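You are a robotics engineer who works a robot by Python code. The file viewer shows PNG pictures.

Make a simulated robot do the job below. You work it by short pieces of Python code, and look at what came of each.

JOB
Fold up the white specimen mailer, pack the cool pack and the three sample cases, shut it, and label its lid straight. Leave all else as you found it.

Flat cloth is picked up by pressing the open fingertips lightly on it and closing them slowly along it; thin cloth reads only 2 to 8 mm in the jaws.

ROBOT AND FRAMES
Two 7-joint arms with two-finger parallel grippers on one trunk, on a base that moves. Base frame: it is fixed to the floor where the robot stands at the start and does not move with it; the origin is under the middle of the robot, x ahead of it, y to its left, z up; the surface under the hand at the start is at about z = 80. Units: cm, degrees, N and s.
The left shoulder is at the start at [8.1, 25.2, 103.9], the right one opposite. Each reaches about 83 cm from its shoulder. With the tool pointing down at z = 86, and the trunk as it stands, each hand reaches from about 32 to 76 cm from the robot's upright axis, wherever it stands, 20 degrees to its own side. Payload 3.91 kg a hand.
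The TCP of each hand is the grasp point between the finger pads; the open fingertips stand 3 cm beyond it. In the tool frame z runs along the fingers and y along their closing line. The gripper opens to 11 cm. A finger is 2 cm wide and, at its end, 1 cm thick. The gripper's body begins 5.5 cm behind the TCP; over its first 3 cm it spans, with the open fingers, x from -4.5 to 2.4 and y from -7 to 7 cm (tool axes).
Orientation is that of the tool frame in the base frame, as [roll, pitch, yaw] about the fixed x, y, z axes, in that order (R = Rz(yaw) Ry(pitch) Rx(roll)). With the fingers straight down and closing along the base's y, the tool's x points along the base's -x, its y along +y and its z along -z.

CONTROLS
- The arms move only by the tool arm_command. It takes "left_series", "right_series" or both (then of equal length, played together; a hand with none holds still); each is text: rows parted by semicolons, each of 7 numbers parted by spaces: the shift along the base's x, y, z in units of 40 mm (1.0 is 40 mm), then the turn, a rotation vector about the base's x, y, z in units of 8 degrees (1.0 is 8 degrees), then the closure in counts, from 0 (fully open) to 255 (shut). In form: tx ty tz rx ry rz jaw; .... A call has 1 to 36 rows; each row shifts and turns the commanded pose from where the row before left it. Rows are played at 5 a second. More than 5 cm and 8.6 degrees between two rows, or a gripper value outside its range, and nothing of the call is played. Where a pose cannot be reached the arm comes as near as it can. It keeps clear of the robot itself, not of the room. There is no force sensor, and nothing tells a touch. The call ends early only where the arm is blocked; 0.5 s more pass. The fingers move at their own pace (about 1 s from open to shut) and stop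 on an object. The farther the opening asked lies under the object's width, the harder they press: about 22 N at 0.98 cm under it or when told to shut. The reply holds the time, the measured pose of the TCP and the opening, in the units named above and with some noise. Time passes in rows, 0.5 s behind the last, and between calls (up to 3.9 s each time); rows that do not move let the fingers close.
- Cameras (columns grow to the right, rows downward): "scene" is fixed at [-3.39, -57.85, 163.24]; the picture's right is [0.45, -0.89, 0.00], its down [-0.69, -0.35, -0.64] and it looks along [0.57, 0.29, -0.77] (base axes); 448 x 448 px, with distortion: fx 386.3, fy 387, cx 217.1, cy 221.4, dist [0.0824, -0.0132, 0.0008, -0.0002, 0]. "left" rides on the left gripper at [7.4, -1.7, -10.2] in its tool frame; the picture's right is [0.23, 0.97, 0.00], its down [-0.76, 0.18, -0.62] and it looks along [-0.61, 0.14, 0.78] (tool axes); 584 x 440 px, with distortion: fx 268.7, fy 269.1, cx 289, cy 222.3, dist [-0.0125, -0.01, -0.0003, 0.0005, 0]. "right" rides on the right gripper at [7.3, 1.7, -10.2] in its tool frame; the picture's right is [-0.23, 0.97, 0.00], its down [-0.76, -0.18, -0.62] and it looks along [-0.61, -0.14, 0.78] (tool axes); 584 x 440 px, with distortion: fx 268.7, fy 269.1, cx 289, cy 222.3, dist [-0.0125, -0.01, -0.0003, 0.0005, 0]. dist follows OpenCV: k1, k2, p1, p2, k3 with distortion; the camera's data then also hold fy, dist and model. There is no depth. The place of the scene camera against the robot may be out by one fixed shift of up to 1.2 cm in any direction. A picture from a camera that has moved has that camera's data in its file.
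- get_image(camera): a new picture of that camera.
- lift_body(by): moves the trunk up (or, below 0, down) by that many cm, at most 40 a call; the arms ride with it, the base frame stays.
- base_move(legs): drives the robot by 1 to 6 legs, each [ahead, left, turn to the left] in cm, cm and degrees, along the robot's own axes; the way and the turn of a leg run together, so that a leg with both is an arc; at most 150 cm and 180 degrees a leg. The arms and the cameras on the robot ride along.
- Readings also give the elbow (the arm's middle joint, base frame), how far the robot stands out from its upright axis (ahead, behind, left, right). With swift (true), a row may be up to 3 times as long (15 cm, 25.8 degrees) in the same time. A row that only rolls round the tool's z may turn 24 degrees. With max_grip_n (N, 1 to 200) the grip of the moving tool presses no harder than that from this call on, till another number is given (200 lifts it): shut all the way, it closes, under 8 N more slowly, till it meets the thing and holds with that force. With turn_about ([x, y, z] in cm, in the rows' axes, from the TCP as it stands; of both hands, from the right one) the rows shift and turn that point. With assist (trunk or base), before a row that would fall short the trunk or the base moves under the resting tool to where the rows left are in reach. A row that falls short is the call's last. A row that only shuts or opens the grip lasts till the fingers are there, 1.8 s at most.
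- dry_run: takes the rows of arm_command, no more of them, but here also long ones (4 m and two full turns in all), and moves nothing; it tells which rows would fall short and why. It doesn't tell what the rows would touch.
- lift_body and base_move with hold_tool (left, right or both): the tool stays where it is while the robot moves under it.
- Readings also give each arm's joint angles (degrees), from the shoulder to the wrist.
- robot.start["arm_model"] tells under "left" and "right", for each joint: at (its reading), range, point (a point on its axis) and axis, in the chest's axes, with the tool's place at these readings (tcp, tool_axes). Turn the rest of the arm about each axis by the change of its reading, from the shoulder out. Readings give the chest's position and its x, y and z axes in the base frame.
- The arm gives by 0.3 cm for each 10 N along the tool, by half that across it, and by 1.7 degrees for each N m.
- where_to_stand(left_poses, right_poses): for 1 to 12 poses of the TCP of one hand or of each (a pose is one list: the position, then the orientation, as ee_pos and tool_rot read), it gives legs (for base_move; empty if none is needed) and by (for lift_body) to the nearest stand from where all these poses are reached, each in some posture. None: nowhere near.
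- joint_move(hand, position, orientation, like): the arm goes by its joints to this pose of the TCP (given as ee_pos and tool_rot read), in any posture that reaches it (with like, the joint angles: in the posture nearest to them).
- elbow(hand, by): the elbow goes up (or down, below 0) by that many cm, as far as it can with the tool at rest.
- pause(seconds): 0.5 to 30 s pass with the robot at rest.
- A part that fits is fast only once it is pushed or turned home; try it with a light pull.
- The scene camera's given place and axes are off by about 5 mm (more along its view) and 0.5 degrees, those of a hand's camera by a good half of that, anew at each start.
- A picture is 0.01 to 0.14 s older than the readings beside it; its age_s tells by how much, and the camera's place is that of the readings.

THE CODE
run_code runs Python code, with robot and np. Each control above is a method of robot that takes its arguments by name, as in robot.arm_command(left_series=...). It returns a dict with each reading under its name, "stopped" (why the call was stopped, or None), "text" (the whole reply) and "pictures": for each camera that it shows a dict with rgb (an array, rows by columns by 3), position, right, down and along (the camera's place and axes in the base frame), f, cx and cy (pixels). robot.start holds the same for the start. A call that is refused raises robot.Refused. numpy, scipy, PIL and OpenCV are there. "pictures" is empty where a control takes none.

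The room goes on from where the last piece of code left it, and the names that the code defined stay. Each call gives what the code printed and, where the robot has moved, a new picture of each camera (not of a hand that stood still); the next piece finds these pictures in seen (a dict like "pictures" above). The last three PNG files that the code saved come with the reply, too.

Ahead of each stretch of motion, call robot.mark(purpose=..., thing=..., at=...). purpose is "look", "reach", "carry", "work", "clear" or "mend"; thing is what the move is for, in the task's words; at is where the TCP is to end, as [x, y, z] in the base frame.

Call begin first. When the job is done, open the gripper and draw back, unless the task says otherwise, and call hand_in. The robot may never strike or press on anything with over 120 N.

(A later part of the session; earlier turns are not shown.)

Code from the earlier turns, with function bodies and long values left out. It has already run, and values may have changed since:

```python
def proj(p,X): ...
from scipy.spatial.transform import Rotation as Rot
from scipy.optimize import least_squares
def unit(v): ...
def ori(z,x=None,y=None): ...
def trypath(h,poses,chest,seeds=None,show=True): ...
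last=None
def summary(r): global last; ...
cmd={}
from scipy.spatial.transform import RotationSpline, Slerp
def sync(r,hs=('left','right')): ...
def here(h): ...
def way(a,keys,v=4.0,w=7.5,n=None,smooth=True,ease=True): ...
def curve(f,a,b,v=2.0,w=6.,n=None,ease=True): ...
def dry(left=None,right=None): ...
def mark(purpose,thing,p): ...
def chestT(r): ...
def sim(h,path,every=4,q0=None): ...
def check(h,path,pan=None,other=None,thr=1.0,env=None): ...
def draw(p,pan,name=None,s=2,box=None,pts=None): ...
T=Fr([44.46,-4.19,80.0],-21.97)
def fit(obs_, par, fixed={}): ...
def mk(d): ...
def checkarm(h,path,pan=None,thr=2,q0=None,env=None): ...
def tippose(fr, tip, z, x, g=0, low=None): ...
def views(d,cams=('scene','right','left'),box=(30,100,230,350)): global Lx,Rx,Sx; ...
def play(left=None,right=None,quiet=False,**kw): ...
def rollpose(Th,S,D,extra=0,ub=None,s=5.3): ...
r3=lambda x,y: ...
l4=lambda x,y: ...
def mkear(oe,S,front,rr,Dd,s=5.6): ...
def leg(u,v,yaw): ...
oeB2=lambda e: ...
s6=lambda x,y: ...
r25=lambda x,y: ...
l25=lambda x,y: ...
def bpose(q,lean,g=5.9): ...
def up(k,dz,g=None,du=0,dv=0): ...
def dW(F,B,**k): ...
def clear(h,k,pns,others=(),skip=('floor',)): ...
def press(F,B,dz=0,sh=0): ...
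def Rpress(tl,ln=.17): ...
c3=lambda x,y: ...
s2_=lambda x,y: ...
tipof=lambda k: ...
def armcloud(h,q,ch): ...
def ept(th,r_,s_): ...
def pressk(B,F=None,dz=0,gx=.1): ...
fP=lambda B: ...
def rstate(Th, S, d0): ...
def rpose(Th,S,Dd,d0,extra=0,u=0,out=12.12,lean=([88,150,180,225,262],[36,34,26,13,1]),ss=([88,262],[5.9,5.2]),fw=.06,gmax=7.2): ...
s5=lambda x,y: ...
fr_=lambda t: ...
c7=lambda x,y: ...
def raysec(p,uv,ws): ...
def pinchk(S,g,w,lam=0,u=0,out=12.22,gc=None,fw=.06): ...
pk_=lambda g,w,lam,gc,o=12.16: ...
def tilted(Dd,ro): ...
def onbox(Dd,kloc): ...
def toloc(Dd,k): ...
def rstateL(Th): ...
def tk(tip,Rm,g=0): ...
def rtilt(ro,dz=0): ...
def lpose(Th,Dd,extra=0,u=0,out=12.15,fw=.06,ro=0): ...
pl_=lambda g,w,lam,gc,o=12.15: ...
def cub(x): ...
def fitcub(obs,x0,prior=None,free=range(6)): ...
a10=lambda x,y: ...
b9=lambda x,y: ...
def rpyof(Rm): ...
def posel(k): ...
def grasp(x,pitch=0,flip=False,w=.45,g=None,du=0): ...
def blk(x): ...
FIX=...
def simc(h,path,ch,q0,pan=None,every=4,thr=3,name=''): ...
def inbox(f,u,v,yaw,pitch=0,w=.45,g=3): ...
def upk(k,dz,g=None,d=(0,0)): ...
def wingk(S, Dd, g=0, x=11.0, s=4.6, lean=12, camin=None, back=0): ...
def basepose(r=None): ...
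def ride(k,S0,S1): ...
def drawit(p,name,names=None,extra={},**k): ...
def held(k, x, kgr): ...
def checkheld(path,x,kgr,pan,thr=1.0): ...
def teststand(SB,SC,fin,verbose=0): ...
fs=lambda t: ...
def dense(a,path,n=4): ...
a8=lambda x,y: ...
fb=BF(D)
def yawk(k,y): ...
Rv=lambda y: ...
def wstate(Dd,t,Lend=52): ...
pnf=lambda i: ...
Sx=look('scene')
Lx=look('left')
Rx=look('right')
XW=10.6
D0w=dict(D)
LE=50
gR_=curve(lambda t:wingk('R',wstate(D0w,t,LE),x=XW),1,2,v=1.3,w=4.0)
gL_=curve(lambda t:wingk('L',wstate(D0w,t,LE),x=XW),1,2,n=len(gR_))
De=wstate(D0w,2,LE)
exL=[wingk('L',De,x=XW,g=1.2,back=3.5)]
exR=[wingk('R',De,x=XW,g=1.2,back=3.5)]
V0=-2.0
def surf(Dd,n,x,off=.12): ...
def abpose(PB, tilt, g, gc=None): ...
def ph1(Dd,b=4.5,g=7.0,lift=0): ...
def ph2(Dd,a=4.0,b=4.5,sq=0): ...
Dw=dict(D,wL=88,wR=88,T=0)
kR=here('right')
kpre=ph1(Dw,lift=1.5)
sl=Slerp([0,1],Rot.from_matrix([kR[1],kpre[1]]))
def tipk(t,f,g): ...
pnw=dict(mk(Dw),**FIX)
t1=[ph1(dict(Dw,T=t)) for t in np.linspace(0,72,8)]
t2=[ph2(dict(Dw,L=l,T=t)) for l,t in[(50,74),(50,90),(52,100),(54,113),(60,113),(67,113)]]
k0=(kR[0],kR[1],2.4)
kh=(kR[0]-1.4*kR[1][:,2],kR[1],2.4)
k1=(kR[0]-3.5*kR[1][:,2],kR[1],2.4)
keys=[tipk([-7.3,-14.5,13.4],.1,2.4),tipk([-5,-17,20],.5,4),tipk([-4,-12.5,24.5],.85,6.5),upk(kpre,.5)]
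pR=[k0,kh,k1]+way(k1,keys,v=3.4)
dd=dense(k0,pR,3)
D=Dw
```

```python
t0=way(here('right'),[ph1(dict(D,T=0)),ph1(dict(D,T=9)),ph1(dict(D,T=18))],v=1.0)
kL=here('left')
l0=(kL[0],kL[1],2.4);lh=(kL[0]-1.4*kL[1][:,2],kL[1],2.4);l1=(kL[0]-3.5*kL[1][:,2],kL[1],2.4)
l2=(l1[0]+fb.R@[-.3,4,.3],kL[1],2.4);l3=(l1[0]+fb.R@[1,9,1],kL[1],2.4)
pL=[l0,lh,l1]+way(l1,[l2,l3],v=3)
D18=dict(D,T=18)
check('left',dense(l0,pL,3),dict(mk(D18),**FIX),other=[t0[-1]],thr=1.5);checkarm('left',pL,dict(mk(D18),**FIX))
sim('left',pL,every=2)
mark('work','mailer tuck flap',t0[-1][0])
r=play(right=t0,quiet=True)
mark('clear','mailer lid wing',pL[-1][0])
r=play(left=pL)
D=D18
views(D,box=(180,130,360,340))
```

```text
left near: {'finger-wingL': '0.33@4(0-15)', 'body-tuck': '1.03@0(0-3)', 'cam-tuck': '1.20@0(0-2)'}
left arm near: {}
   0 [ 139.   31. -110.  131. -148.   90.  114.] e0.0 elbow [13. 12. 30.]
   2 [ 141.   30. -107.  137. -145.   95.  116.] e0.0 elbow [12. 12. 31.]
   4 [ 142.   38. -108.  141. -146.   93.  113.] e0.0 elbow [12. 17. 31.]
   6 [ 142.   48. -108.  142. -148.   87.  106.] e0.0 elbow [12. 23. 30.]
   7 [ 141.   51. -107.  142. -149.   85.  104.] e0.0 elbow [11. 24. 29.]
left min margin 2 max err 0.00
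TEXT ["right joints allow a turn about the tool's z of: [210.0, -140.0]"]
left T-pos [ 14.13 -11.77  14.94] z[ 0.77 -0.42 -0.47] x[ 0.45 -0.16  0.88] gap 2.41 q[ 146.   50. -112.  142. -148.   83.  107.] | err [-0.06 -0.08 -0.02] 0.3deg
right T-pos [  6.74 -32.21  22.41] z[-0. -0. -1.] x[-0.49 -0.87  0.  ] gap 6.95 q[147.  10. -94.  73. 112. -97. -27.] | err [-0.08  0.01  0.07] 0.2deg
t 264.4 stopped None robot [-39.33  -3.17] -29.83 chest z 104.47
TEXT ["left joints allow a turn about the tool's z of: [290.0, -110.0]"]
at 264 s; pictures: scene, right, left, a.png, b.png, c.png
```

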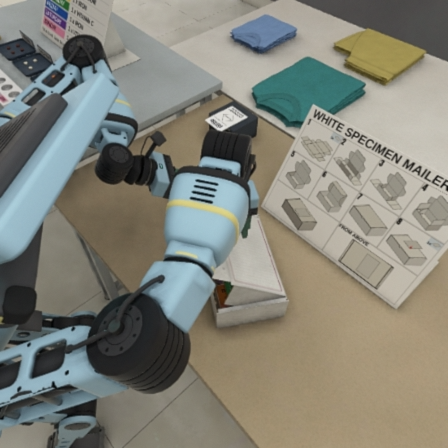

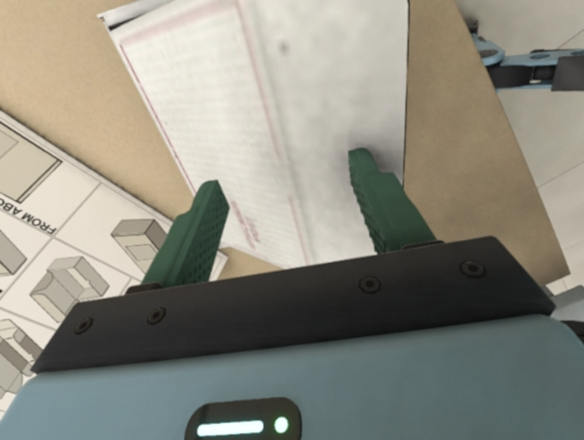

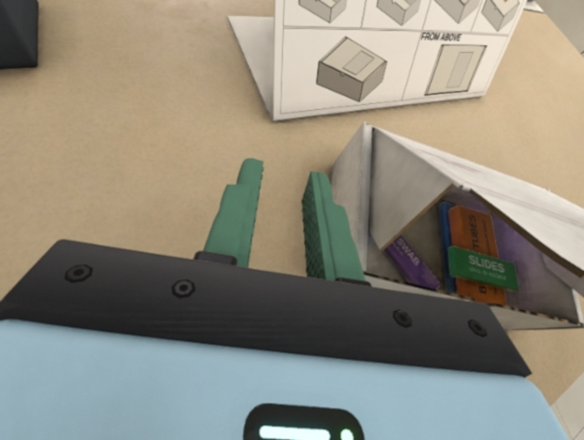

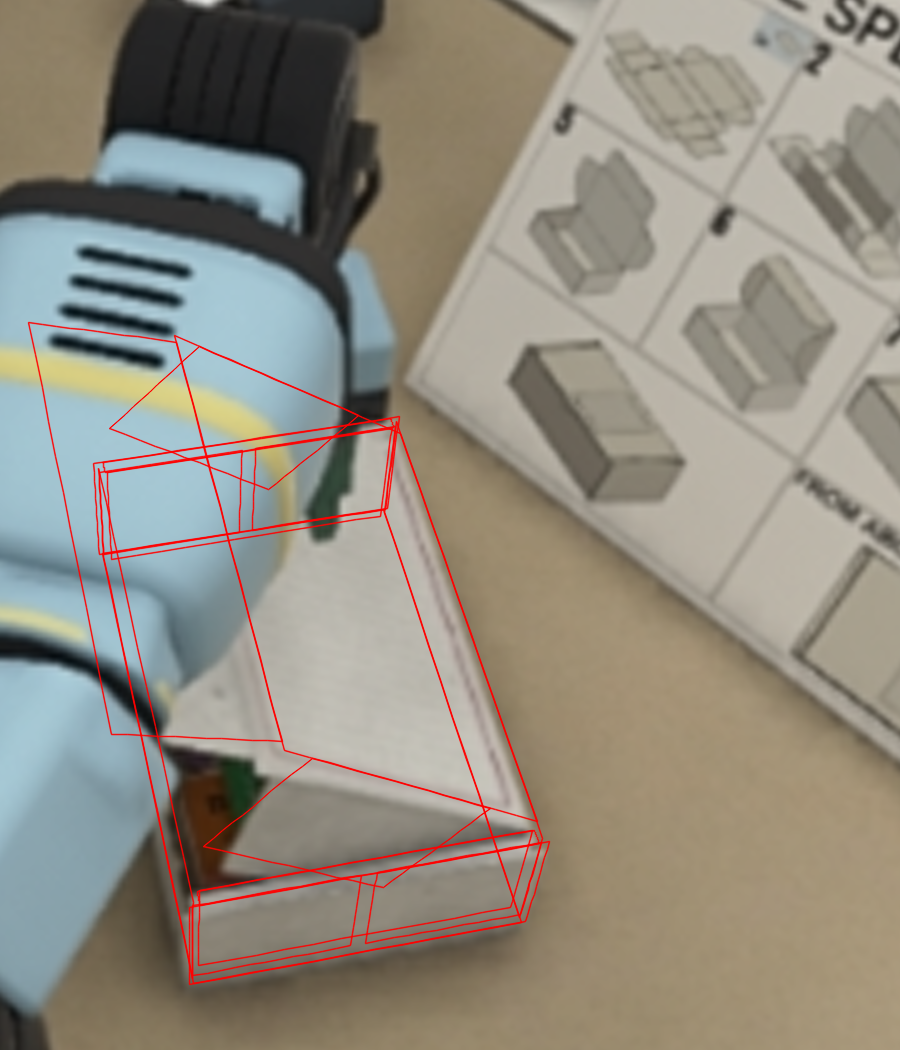

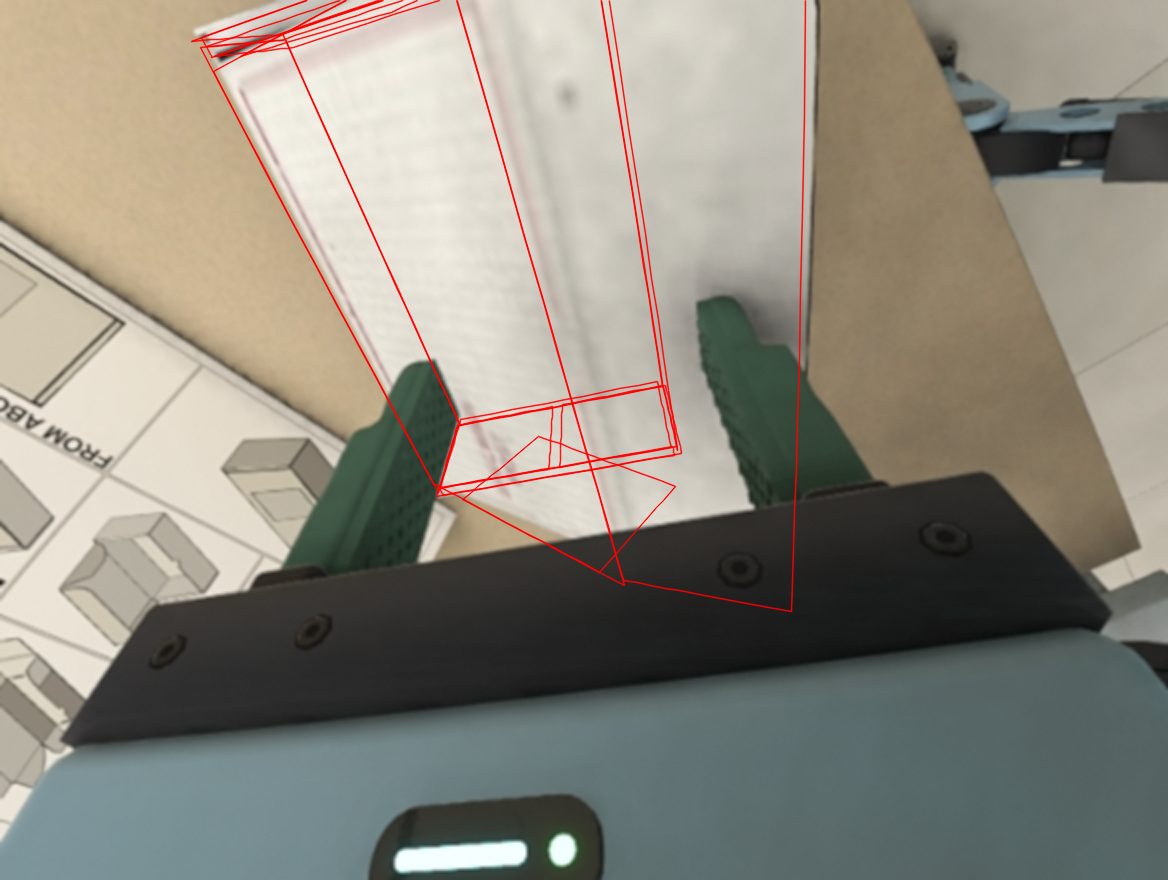

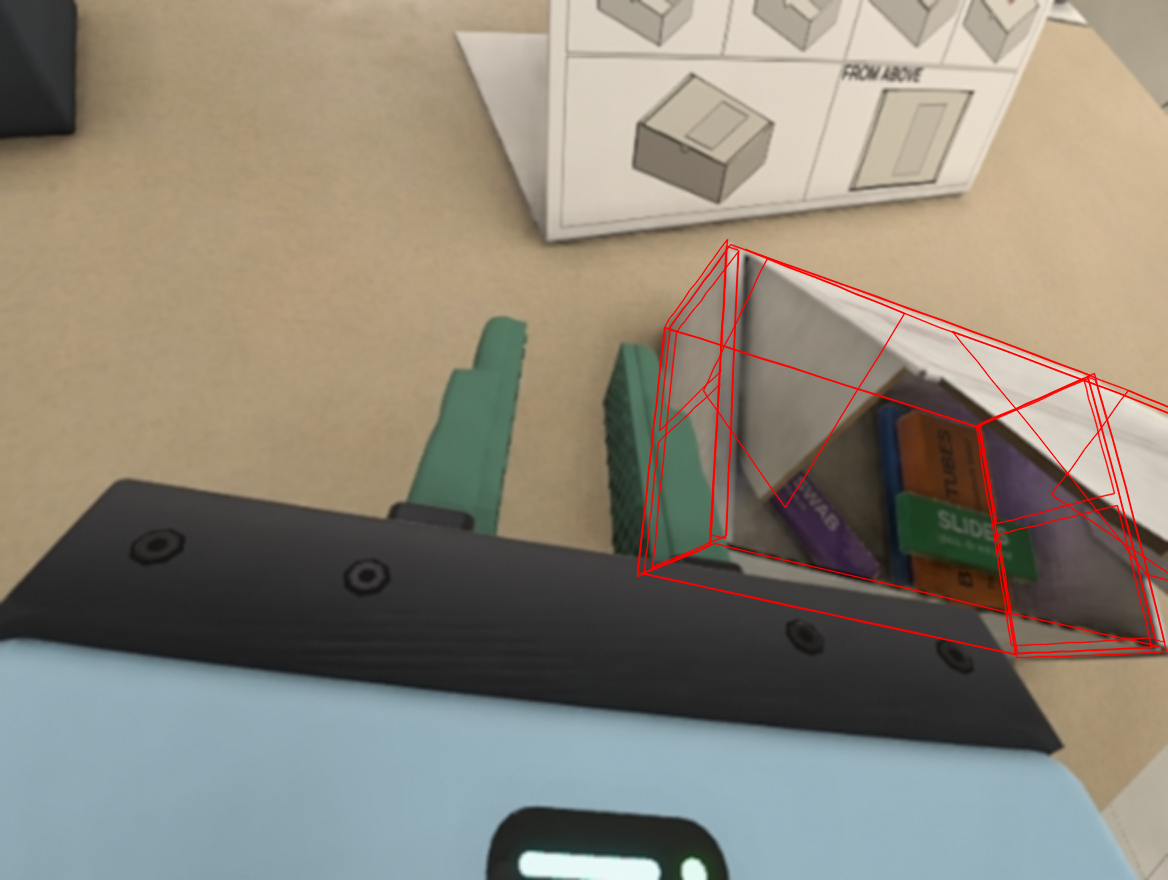

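```python
def s2(u,v): return np.array([(u+.5)/2-.5,(v+.5)/2-.5])
def s5(u,v,box=(180,130)): return np.array([(u+.5)/5-.5+box[0],(v+.5)/5-.5+box[1]])
draw(Lx,{},'a.png',s=4,box=(330,100,584,350))
draw(Rx,{},'b.png',s=2)
fx={k:v for k,v in D.items() if k not in('L','T')}
d=fit([(Lx,s2(922,373),'lid',(15,11)),(Sx,s5(270,775),'lid',(15,-11)),(Lx,s2(762,497),'wingL',(12.2,6.7))],{'L':54},dict(fx,T=10))
def edgefit(p,pts,Dd,n,a,b,key,rng):
    best=[]
    for x in rng:
        Rm,o,_,_=mk(dict(Dd,**{key:x}))[n];X=np.linspace(a,b,200)@Rm.T+o;uv=proj(p,X)
        best.append(np.mean([np.linalg.norm(uv-q,axis=1).min() for q in pts]))
    i=int(np.argmin(best));return rng[i],best[i]
print(edgefit(Lx,[s2(1000,423),s2(1100,498)],d,'tuck',[0,10.6,0],[6,10.6,0],'T',np.arange(-5,30,.5)))
```

```text
{'eFL': 90.0, 'F': 90.0, 'B': 90.0, 'eBR': 90.0, 'eFR': 90.0, 'eBL': 90.0, 'sR': 90.0, 'bR': 90.0, 'iR': 90.0, 'sL': 90.0, 'bL': 90.0, 'iL': 90.0, 'u': 11.69, 'v': -32.68, 'yaw': -29.63, 'wL': 88.0, 'wR': 88.0, 'T': 10.0, 'L': 53.65} res [-2.4 -5.9 -0.3 -2.5 -2.9  0.2]
(np.float64(3.0), np.float64(0.769239588779067))
at 264 s; pictures: a.png, b.png
```

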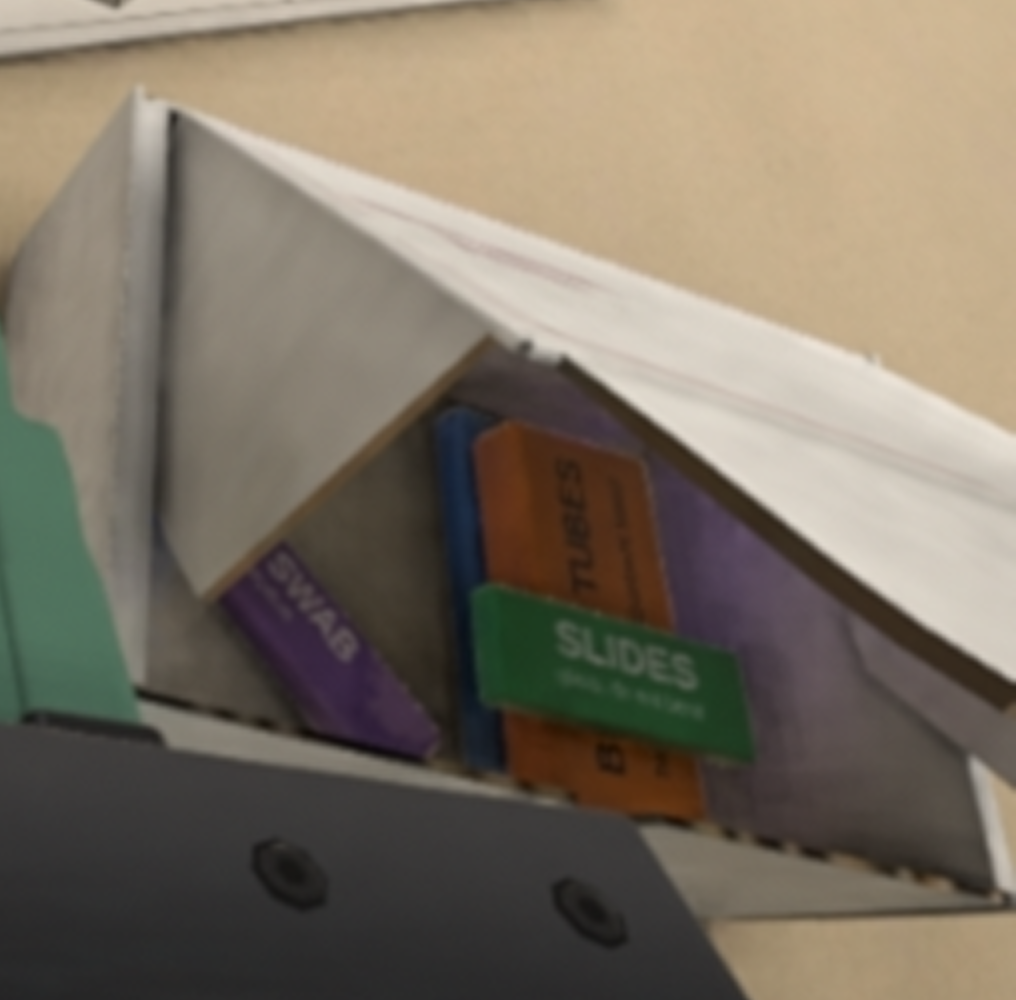

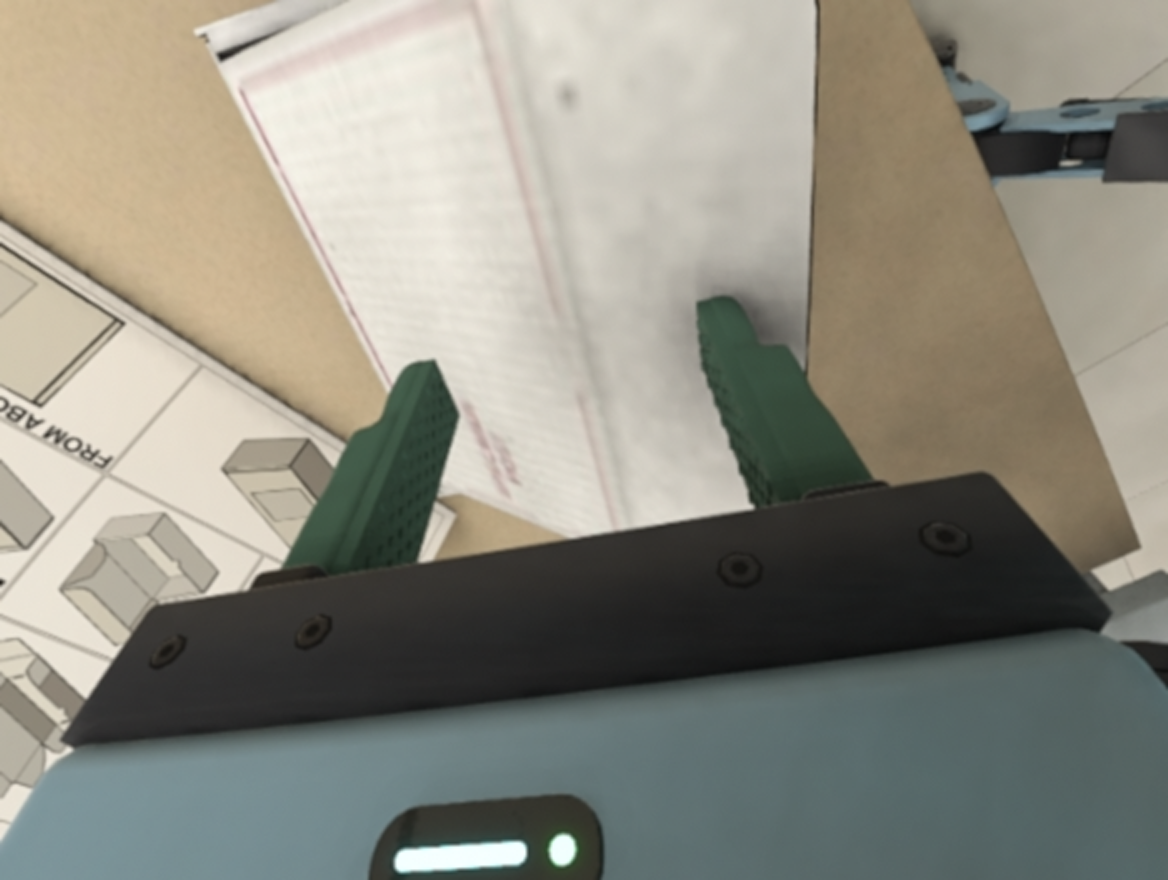

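```python
D=dict(D,L=54,T=3.5)
def tuckk(Dd,g=0,b=4.3,vin=8.5,sg=1,ang=0,back=0):
    Rp,o,_,_=mk(Dd)['tuck'];ex=Rp[:,0];ey=Rp[:,1];a=np.radians(ang)
    z=-ey*np.cos(a)-ex*np.sin(a)
    return (o+ex*b+ey*vin-(3+back)*z,ori(z,x=sg*ex),g)
ch=chestT(last);q0=np.array(last['left_joint angles'])
for sg in(1,-1):
  for ang in (0,15):
    ps=[tuckk(dict(D,T=t),sg=sg,ang=ang)[:2] for t in (3,40,75)]
    print('sg',sg,'ang',ang)
    trypath('left',ps,ch,seeds=[q0,[130,60,-90,100,-150,-40,100],[130,60,-90,100,-150,-40,-80],[130,60,-90,100,30,40,100],[130,60,-90,100,30,40,-80]])
    pre=tuckk(D,g=3,sg=sg,ang=ang,back=5)
    p=way(here('left'),[pre],v=3)+[tuckk(dict(D,T=t),sg=sg,ang=ang) for t in np.linspace(3,75,10)]
    sim('left',p,every=4)
```

```text
sg 1 ang 0
   [ 145.   52. -126.  106. -150.  -46.    2.] err 0.00 elbow [11. 25. 30.]
   [ 140.   53. -124.  107. -151.  -45.  -37.] err 0.00 elbow [11. 26. 28.]
   [ 137.   51. -125.  103. -151.  -47.  -75.] err 0.00 elbow [12. 24. 27.]
   0 [ 144.   52. -111.  143. -152.   82.  104.] e0.0 elbow [11. 25. 30.]
   4 [ 122.   66.  -97.  144. -164.   59.   81.] e5.6 elbow [ 8. 32. 22.]
   8 [  67.   66.  -39.  136. -162.   22.   33.] e0.0 elbow [ 4. 35. 12.]
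   12 [ 113.   72.  -91.  122. -150.  -17.   13.] e0.0 elbow [ 6. 35. 21.]
   16 [ 136.   62. -114.  106. -163.  -47.   14.] e0.0 elbow [ 9. 30. 26.]
   20 [ 138.   55. -118.  107. -157.  -43.  -10.] e0.0 elbow [11. 26. 27.]
   24 [ 135.   54. -119.  106. -156.  -44.  -46.] e0.0 elbow [11. 26. 26.]
   27 [ 133.   53. -119.  103. -155.  -45.  -72.] e0.0 elbow [12. 25. 25.]
left min margin 0 max err 6.41
sg 1 ang 15
   [ 153.   57. -129.  118. -148.  -25.    3.] err 0.00 elbow [ 9. 28. 32.]
   [ 131.   62. -112.  120. -141.  -24.  -50.] err 0.00 elbow [10. 30. 24.]
   [ 119.   58. -108.  111. -140.  -36.  -90.] err 0.00 elbow [10. 28. 21.]
   0 [ 144.   52. -111.  143. -151.   82.  104.] e0.0 elbow [11. 25. 30.]
   4 [ 130.   65. -103.  144. -164.   61.   79.] e3.7 elbow [ 9. 31. 24.]
   8 [  88.   72.  -59.  140. -164.   29.   40.] e0.8 elbow [ 5. 36. 17.]
   12 [ 138.   74. -113.  129. -132.   -6.   -4.] e0.0 elbow [ 6. 36. 25.]
   16 [ 159.   64. -135.  118. -158.  -31.   11.] e0.0 elbow [ 7. 32. 31.]
   20 [ 136.   62. -115.  120. -147.  -21.  -29.] e0.0 elbow [10. 30. 26.]
   24 [ 119.   61. -104.  116. -143.  -28.  -71.] e0.0 elbow [10. 29. 21.]
   26 [ 115.   59. -103.  111. -144.  -35.  -88.] e0.0 elbow [10. 28. 20.]
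left min margin 0 max err 4.35
sg -1 ang 0
   [123.  57. -96. 106.   5.  41.  23.] err 0.00 elbow [11. 27. 23.]
   [111.  58. -86. 107.  -3.  41. -11.] err 0.00 elbow [10. 28. 19.]
   [101.  55. -77. 103. -11.  43. -43.] err 0.00 elbow [10. 27. 16.]
   0 [ 144.   52. -109.  141. -145.   81.  105.] e0.0 elbow [11. 25. 30.]
   4 [ 138.   63.  -96.  135. -120.   58.   96.] e0.0 elbow [ 9. 30. 28.]
   8 [131.  67. -89. 124. -84.  43.  76.] e0.0 elbow [ 8. 32. 25.]
   12 [118.  67. -79. 114. -45.  42.  51.] e0.0 elbow [ 8. 32. 22.]
   16 [103.  62. -70. 105. -16.  49.  38.] e0.0 elbow [ 9. 30. 18.]
   20 [ 98.  56. -67. 107. -19.  42.  25.] e0.0 elbow [10. 27. 15.]
   24 [ 90.  54. -59. 106. -26.  44.  -5.] e0.0 elbow [ 9. 27. 12.]
   27 [ 84.  51. -54. 103. -31.  47. -27.] e0.0 elbow [ 8. 26. 10.]
left min margin 3 max err 0.00
sg -1 ang 15
   [109.  62. -74. 118. -36.  26.  63.] err 0.00 elbow [ 9. 30. 19.]
   [ 82.  59. -54. 120. -37.  23.  17.] err 0.00 elbow [ 7. 30. 12.]
   [ 64.  46. -35. 111. -40.  36. -24.] err 0.00 elbow [ 4. 27.  4.]
   0 [ 144.   52. -109.  142. -145.   81.  106.] e0.0 elbow [11. 25. 30.]
   4 [ 138.   63.  -94.  136. -121.   60.  102.] e0.0 elbow [ 9. 30. 28.]
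   8 [131.  69. -87. 129. -92.  42.  91.] e0.0 elbow [ 8. 33. 25.]
   12 [118.  70. -79. 122. -53.  33.  69.] e0.0 elbow [ 7. 34. 23.]
   16 [109.  62. -75. 118. -35.  26.  62.] e0.0 elbow [ 9. 30. 20.]
   20 [ 87.  60. -58. 120. -36.  22.  23.] e0.0 elbow [ 8. 30. 13.]
   24 [ 67.  50. -39. 114. -38.  32. -16.] e0.0 elbow [ 5. 28.  5.]
   25 [ 65.  46. -36. 111. -39.  36. -25.] e0.0 elbow [ 4. 27.  4.]
left min margin 2 max err 0.00
at 264 s; pictures: none, as the robot has not moved
```

```python
pre=tuckk(D,g=3,sg=-1,back=3.6)
a=here('left');sl=Slerp([0,1],Rot.from_matrix([a[1],pre[1]]))
pL=way(a,[(fb.w([-6.5,20,17.5]),sl(.55).as_matrix(),3),pre],v=3,w=8)
pn=dict(mk(D),**FIX);print(len(pL))
check('left',dense(a,pL,2),pn,other=[here('right')],thr=2);checkarm('left',pL,pn,thr=4)
Ts=np.linspace(3.5,76,12);Dt=[dict(D,T=t,L=np.interp(t,[3.5,76],[54,52.5])) for t in Ts]
fl=[tuckk(d,sg=-1) for d in Dt];fr_=[ph1(d,lift=.3) for d in Dt]
check('left',fl,lambda i:dict(mk(Dt[i]),**FIX),other=fr_,thr=2)
dry(left=pL+fl)
mark('reach','mailer tuck flap',pre[0])
r=play(left=pL)
print('elbow',T.l(r['left_elbow']))
views(D,box=(180,130,360,340))
```

```text
17
left near: {}
left arm near: {}
left near: {'finger-tuck': '-0.10@1(0-11)', 'finger-wingL': '0.89@11(9-11)'}
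29 rows: every row is in reach
left T-pos [ 11.99 -15.37  18.55] z[-0.49 -0.87  0.01] x[ 0.73 -0.42 -0.54] gap 2.99 q[110.  61. -81. 105.  -6.  47.  30.] | err [-0.07  0.15 -0.18] 0.4deg
right T-pos [  6.74 -32.21  22.43] z[-0. -0. -1.] x[-0.49 -0.87  0.  ] gap 6.95 q[147.  10. -94.  73. 112. -97. -27.] | err [-0.08  0.01  0.09] 0.2deg
t 268.1 stopped None robot [-39.33  -3.17] -29.83 chest z 104.51
TEXT ["left joints allow a turn about the tool's z of: [250.0, -180.0]"]
elbow [ 9.57 29.46 19.38]
at 268 s; pictures: scene, left, a.png, b.png, c.png
```

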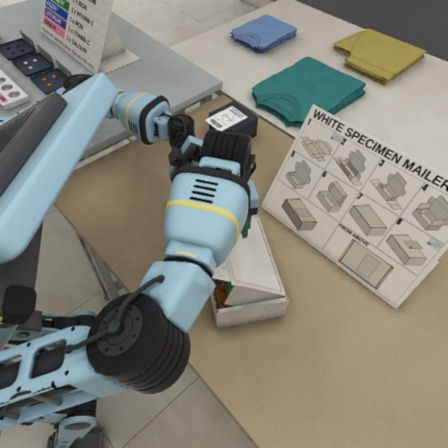

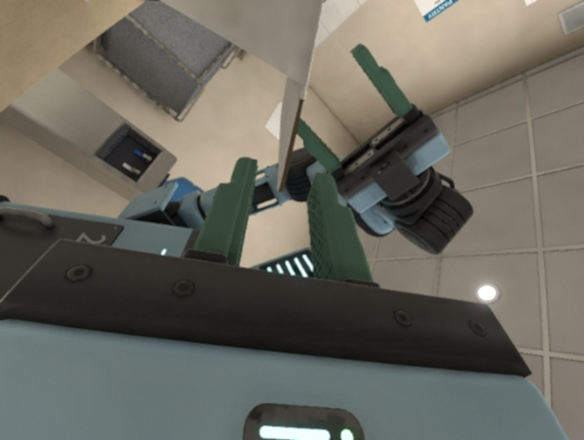

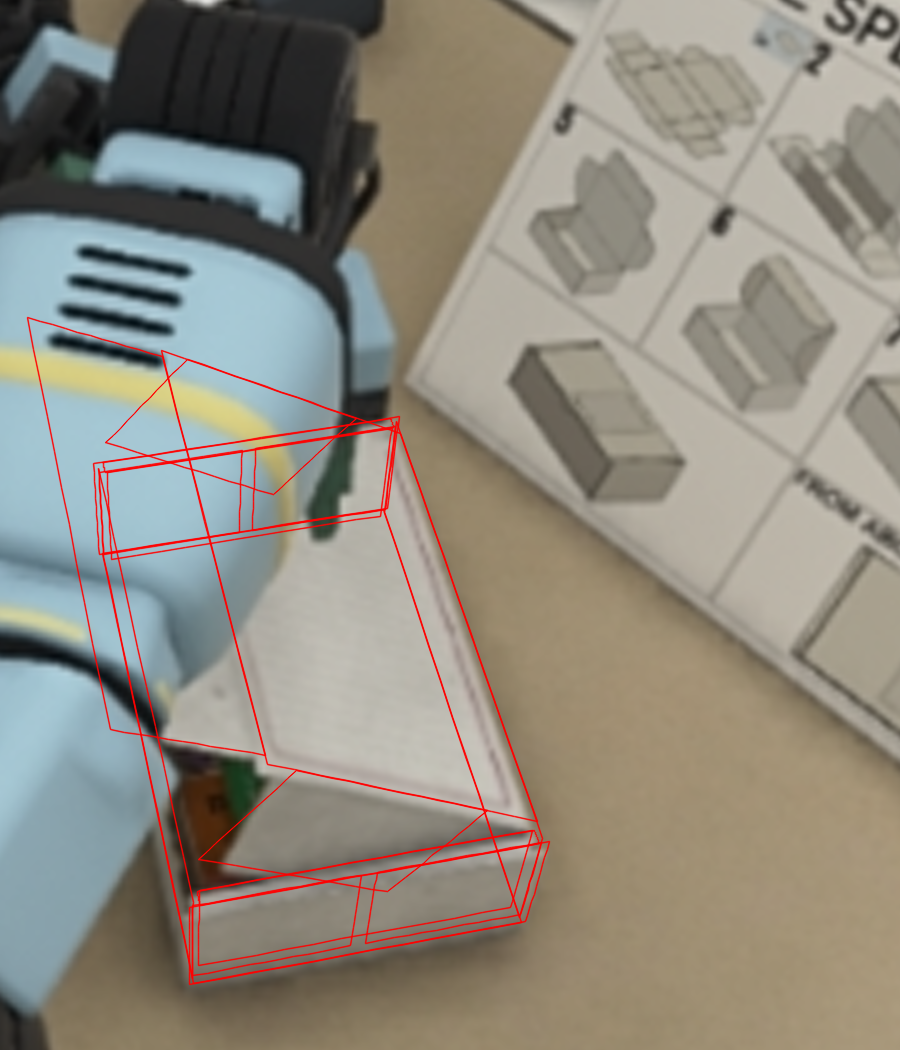

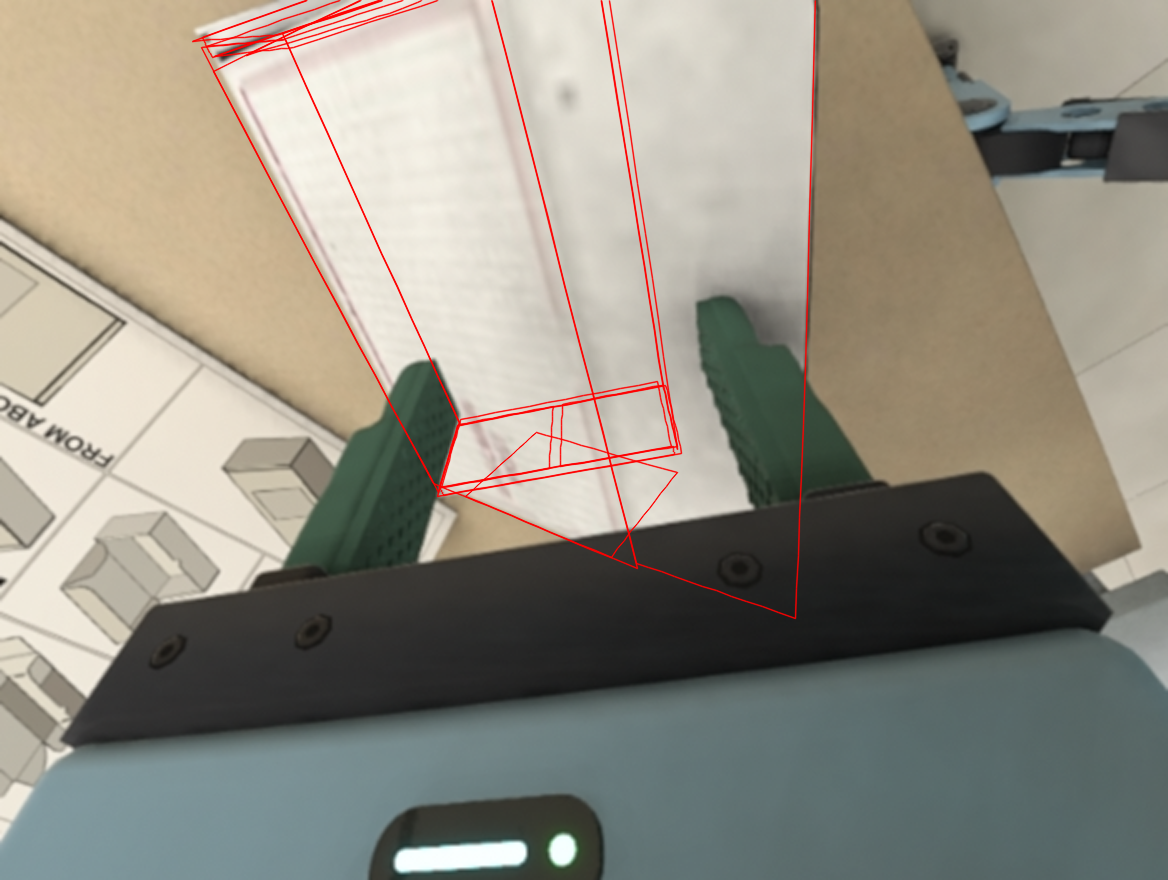

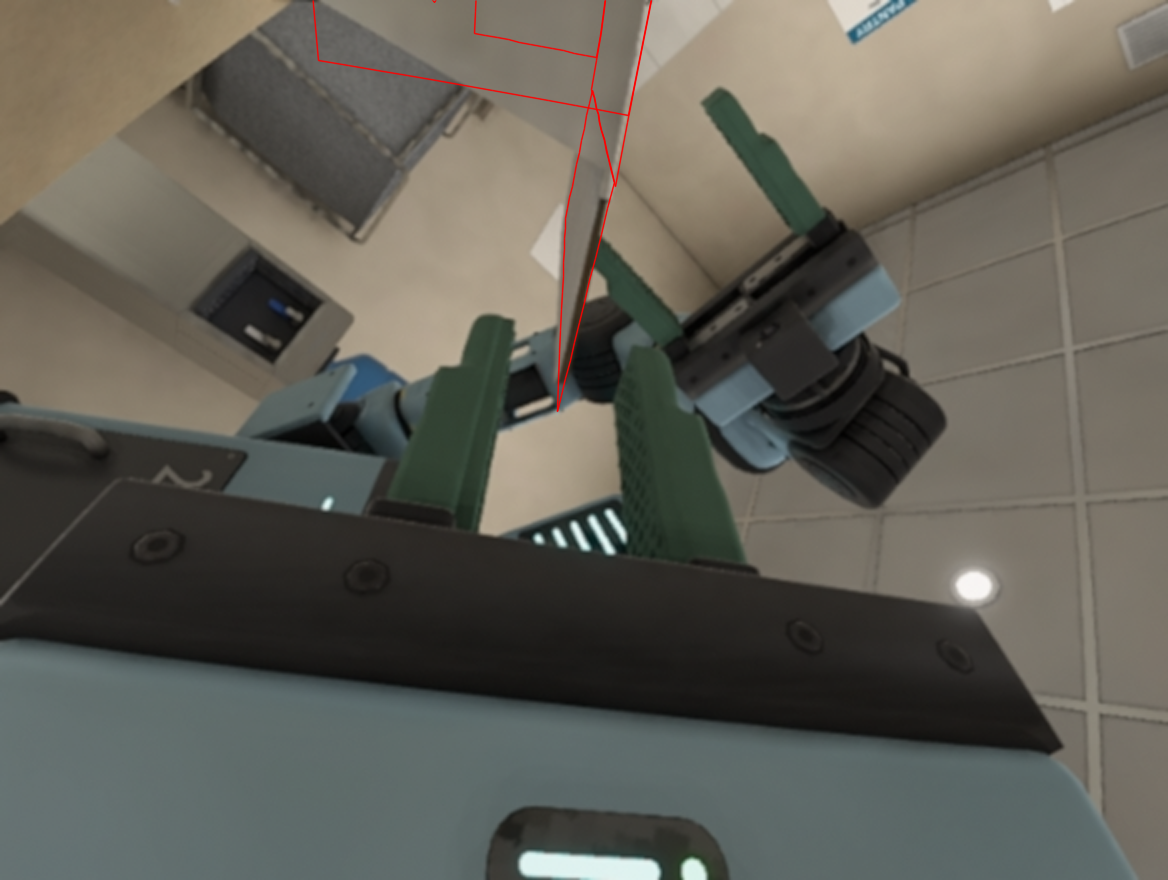

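```python
D=dict(D,L=54.6,T=3.0)
gk=tuckk(D,g=2,sg=-1)
mark('reach','mailer tuck flap',gk[0])
keep=dict(cmd)
r=robot.elbow(hand='left',by=8);sync(r);summary(r);print(T.l(r['left_elbow']))
r=play(left=way(here('left'),[gk],v=1.5,n=3)+[upk(gk,0,g=0)])
print('elbow',T.l(r['left_elbow']))
if .05<r['left_finger_gap']<.4:
    st=lambda t:dict(D,T=t,L=np.interp(t,[3,76],[54.6,53]))
    tt=3+73*(1-np.cos(np.linspace(0,np.pi,17)[1:]))/2
    fl=[tuckk(st(t),sg=-1) for t in tt];fr_=[ph1(st(t),lift=.35) for t in tt]
    print([np.round(fb.l(k[0]),1) for k in [here('right')]+fr_[::3]])
    mark('work','mailer tuck flap',fl[-1][0])
    r=play(left=fl,right=fr_);print('elbow',T.l(r['left_elbow']))
    D=st(76)
views(D,box=(180,130,360,340))
```

```text
left T-pos [ 11.82 -15.5   18.61] z[-0.49 -0.87  0.01] x[ 0.73 -0.42 -0.53] gap 2.99 q[ 139.   59. -119.  105.   20.   48.    9.] | err [0. 0. 0.] 0.0deg
right T-pos [  6.74 -32.2   22.42] z[-0. -0. -1.] x[-0.49 -0.87  0.  ] gap 6.95 q[147.  10. -94.  73. 112. -97. -27.] | err [0. 0. 0.] 0.0deg
t 269.6 stopped None robot [-39.33  -3.17] -29.83 chest z 104.44
[10.33 28.45 27.28]
left T-pos [ 10.35 -18.65  18.52] z[-0.5  -0.87 -0.  ] x[ 0.73 -0.42 -0.54] gap 0.22 q[ 137.   55. -116.  106.   22.   43.    9.] | err [ 0.15 -0.05 -0.07] 0.4deg
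right T-pos [  6.74 -32.2   22.39] z[ 0. -0. -1.] x[-0.49 -0.87  0.  ] gap 6.95 q[147.  10. -94.  73. 112. -97. -27.] | err [ 0.    0.   -0.03] 0.2deg
t 271.1 stopped None robot [-39.33  -3.17] -29.83 chest z 104.44
TEXT ["left joints allow a turn about the tool's z of: [250.0, -180.0]"]
elbow [11.08 26.39 26.86]
[array([-4.5, -2. , 22.4]), array([-4.8, -2. , 22.5]), array([-5.2, -2. , 21.8]), array([-5.5, -2. , 20.2]), array([-5.3, -2. , 18.7]), array([-4.7, -2. , 17.6]), array([-4.5, -2. , 17.2])]
left T-pos [ 10.66 -18.97  13.91] z[-0.49 -0.87 -0.  ] x[ 0.68 -0.39  0.62] gap 0.22 q[118.  56. -99. 103.   7.  43. -56.] | err [-0.   -0.1  -0.01] 0.9deg
right T-pos [  6.89 -32.33  17.25] z[ 0. -0. -1.] x[-0.49 -0.87  0.  ] gap 6.95 q[143.  11. -95.  78. 108. -92. -24.] | err [ 0.06 -0.11  0.01] 0.2deg
t 274.5 stopped None robot [-39.33  -3.17] -29.83 chest z 104.53
TEXT ["left joints allow a turn about the tool's z of: [170.0, -260.0]", "right joints allow a turn about the tool's z of: [210.0, -150.0]"]
elbow [11.11 26.21 20.83]
at 275 s; pictures: scene, right, left, a.png, b.png, c.png
```

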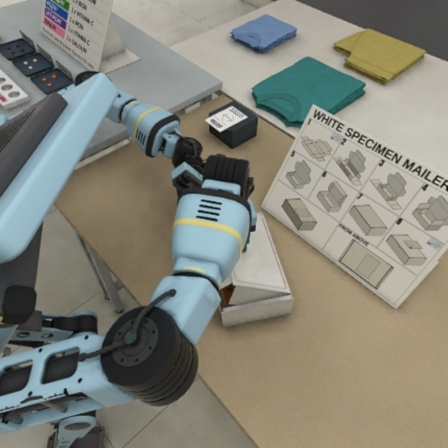

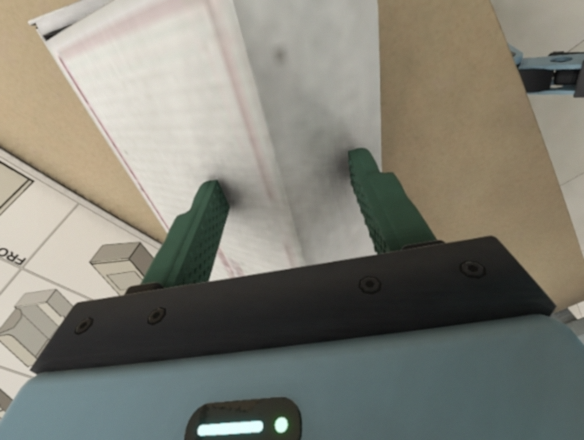

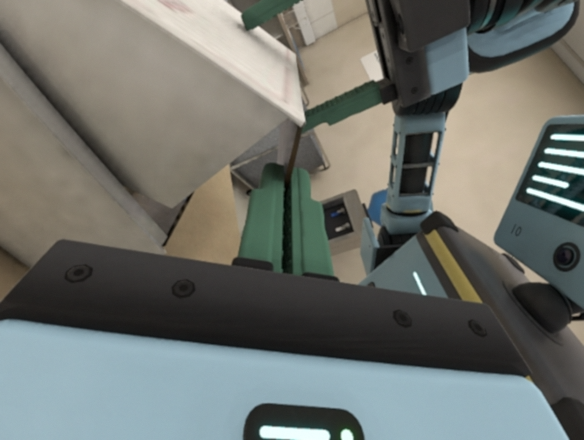

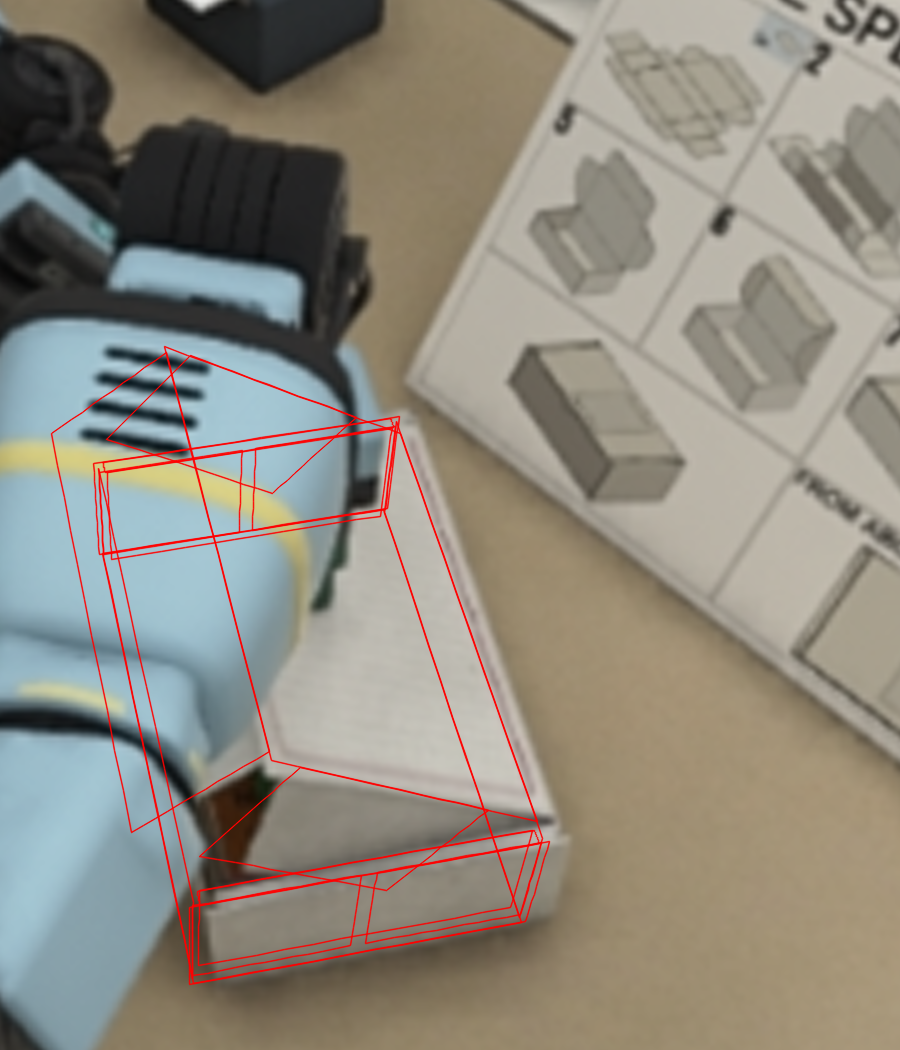

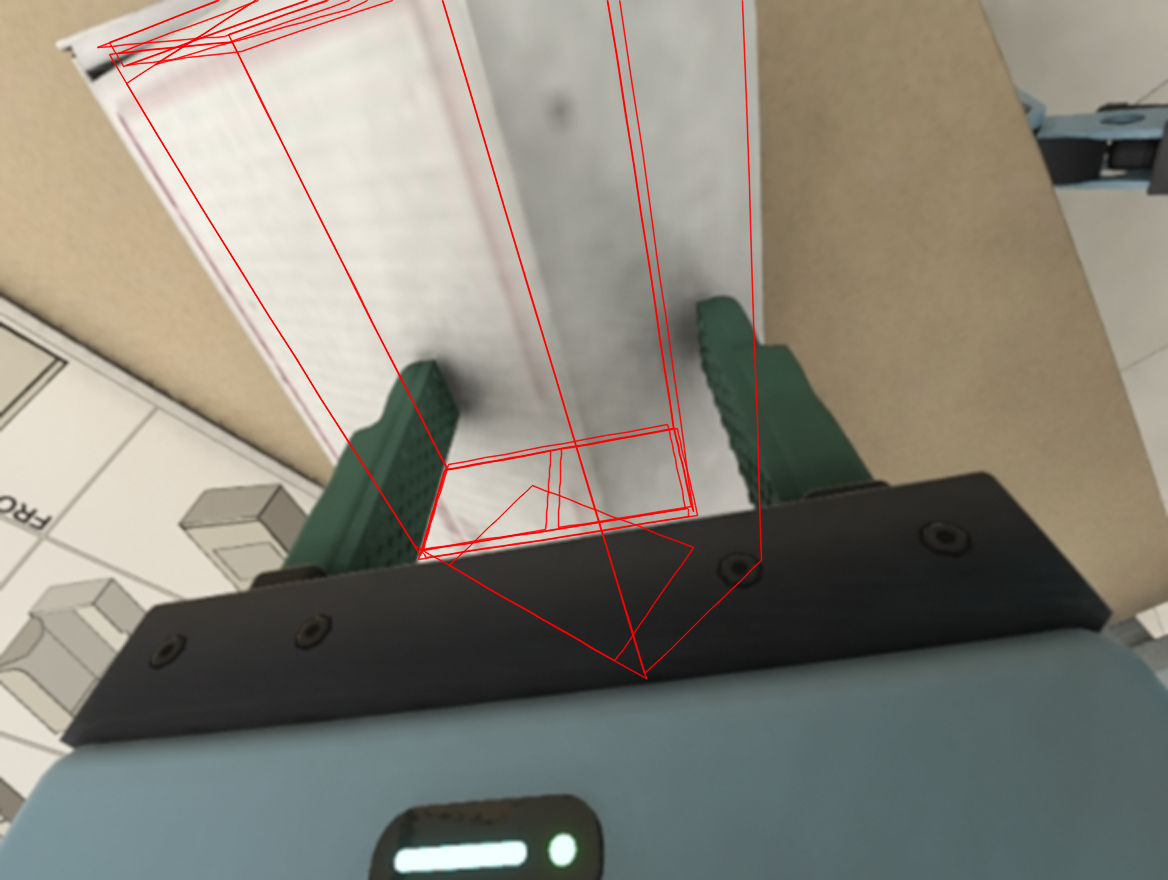

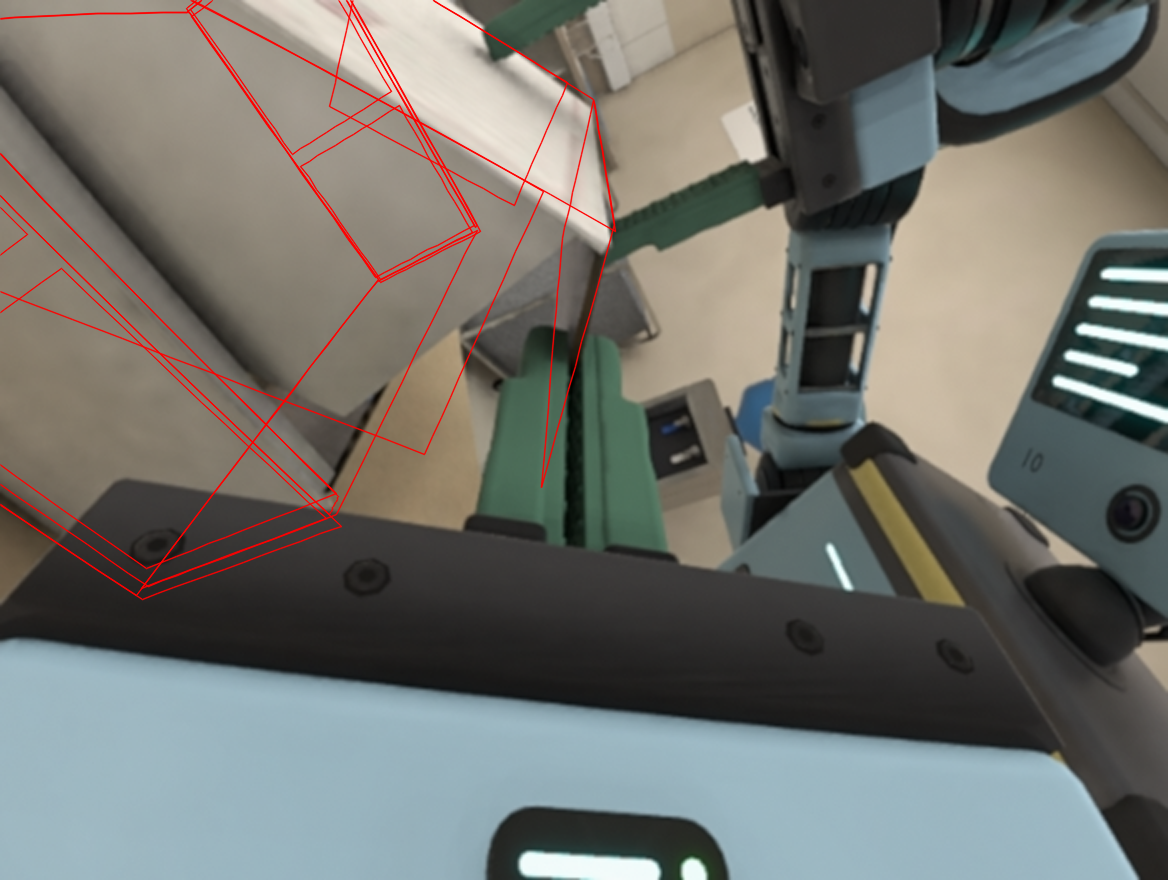

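```python
def efit(pts,edges,par,fixed,prior={}):
    names=list(par)
    def rs(x):
        d=dict(fixed);d.update(zip(names,x));pn=mk(d);out=[]
        for p,uv,n,ab in pts:
            Rm,o,_,_=pn[n];out+=list(proj(p,o+Rm@(list(ab)+[0])[:3])[0]-uv)
        for p,uv,n,a,b in edges:
            Rm,o,_,_=pn[n];U_=proj(p,np.linspace((list(a)+[0])[:3],(list(b)+[0])[:3],60)@Rm.T+o)
            i=min(np.argmin(np.linalg.norm(U_-uv,axis=1)),58);t=unit(U_[i+1]-U_[i]);e=uv-U_[i];out.append(t[0]*e[1]-t[1]*e[0])
        for k,(m,s) in prior.items(): out.append((d[k]-m)/s)
        return out
    s=least_squares(rs,list(par.values()),loss='soft_l1',diff_step=1e-3);d=dict(fixed);d.update(zip(names,map(float,s.x)))
    print({k:round(d[k],2) for k in names},'res',np.round(s.fun,1));return d
pts=[(Sx,s5(569-7,838),'outerR',(7.8,-7.55)),(Sx,s5(215-3,979),'outerR',(-7.8,0)),(Sx,s5(412-6,411),'outerL',(7.8,7.55)),
 (Rx,s2(57-2,45+8),'outerR',(7.8,-7.55)),(Lx,s2(608,248),'lid',(15,10.9,-.1)),(Lx,s2(347,418),'wingL',(12.2,6.7)),(Lx,s2(330,490),'front',(-7.6,11.4))]
ed=[(Rx,s2(757,40),'tuck',(7.1,-10,-.1),(7.1,10,-.1)),(Rx,s2(762,300),'tuck',(7.1,-10,-.1),(7.1,10,-.1)),
 (Rx,s2(467,0),'lid',(15,-11,-.1),(15,11,-.1)),(Rx,s2(550,300),'lid',(15,-11,-.1),(15,11,-.1)),
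 (Rx,s2(338,478),'lid',(0,-11,-.1),(0,11,-.1)),(Rx,s2(175,215),'lid',(0,-11,-.1),(0,11,-.1)),
 (Lx,s2(596,285),'tuck',(0,10.6),(6,10.6)),(Lx,s2(578,345),'tuck',(0,10.6),(6,10.6))]
D2=efit(pts,ed,{'u':12.5,'v':-33.2,'yaw':-29.6,'L':57,'T':70,'wL':88},D)
pn=mk(D2);draw(Sx,pn,'a.png',s=5,box=(180,130,360,340));draw(Rx,pn,'b.png');draw(Lx,pn,'c.png')
```

```text
{'u': 12.02, 'v': -32.86, 'yaw': -29.57, 'L': 56.41, 'T': 69.84, 'wL': 94.42} res [ -0.9   0.3  -3.    0.7  -0.1   0.8  16.2  -0.6 -11.    0.2   0.2   0.1   3.4   1.2   0.1   0.8  -6.1  -4.1   9.8   7.1 -10.   -7.1]
at 275 s; pictures: a.png, b.png, c.png
```

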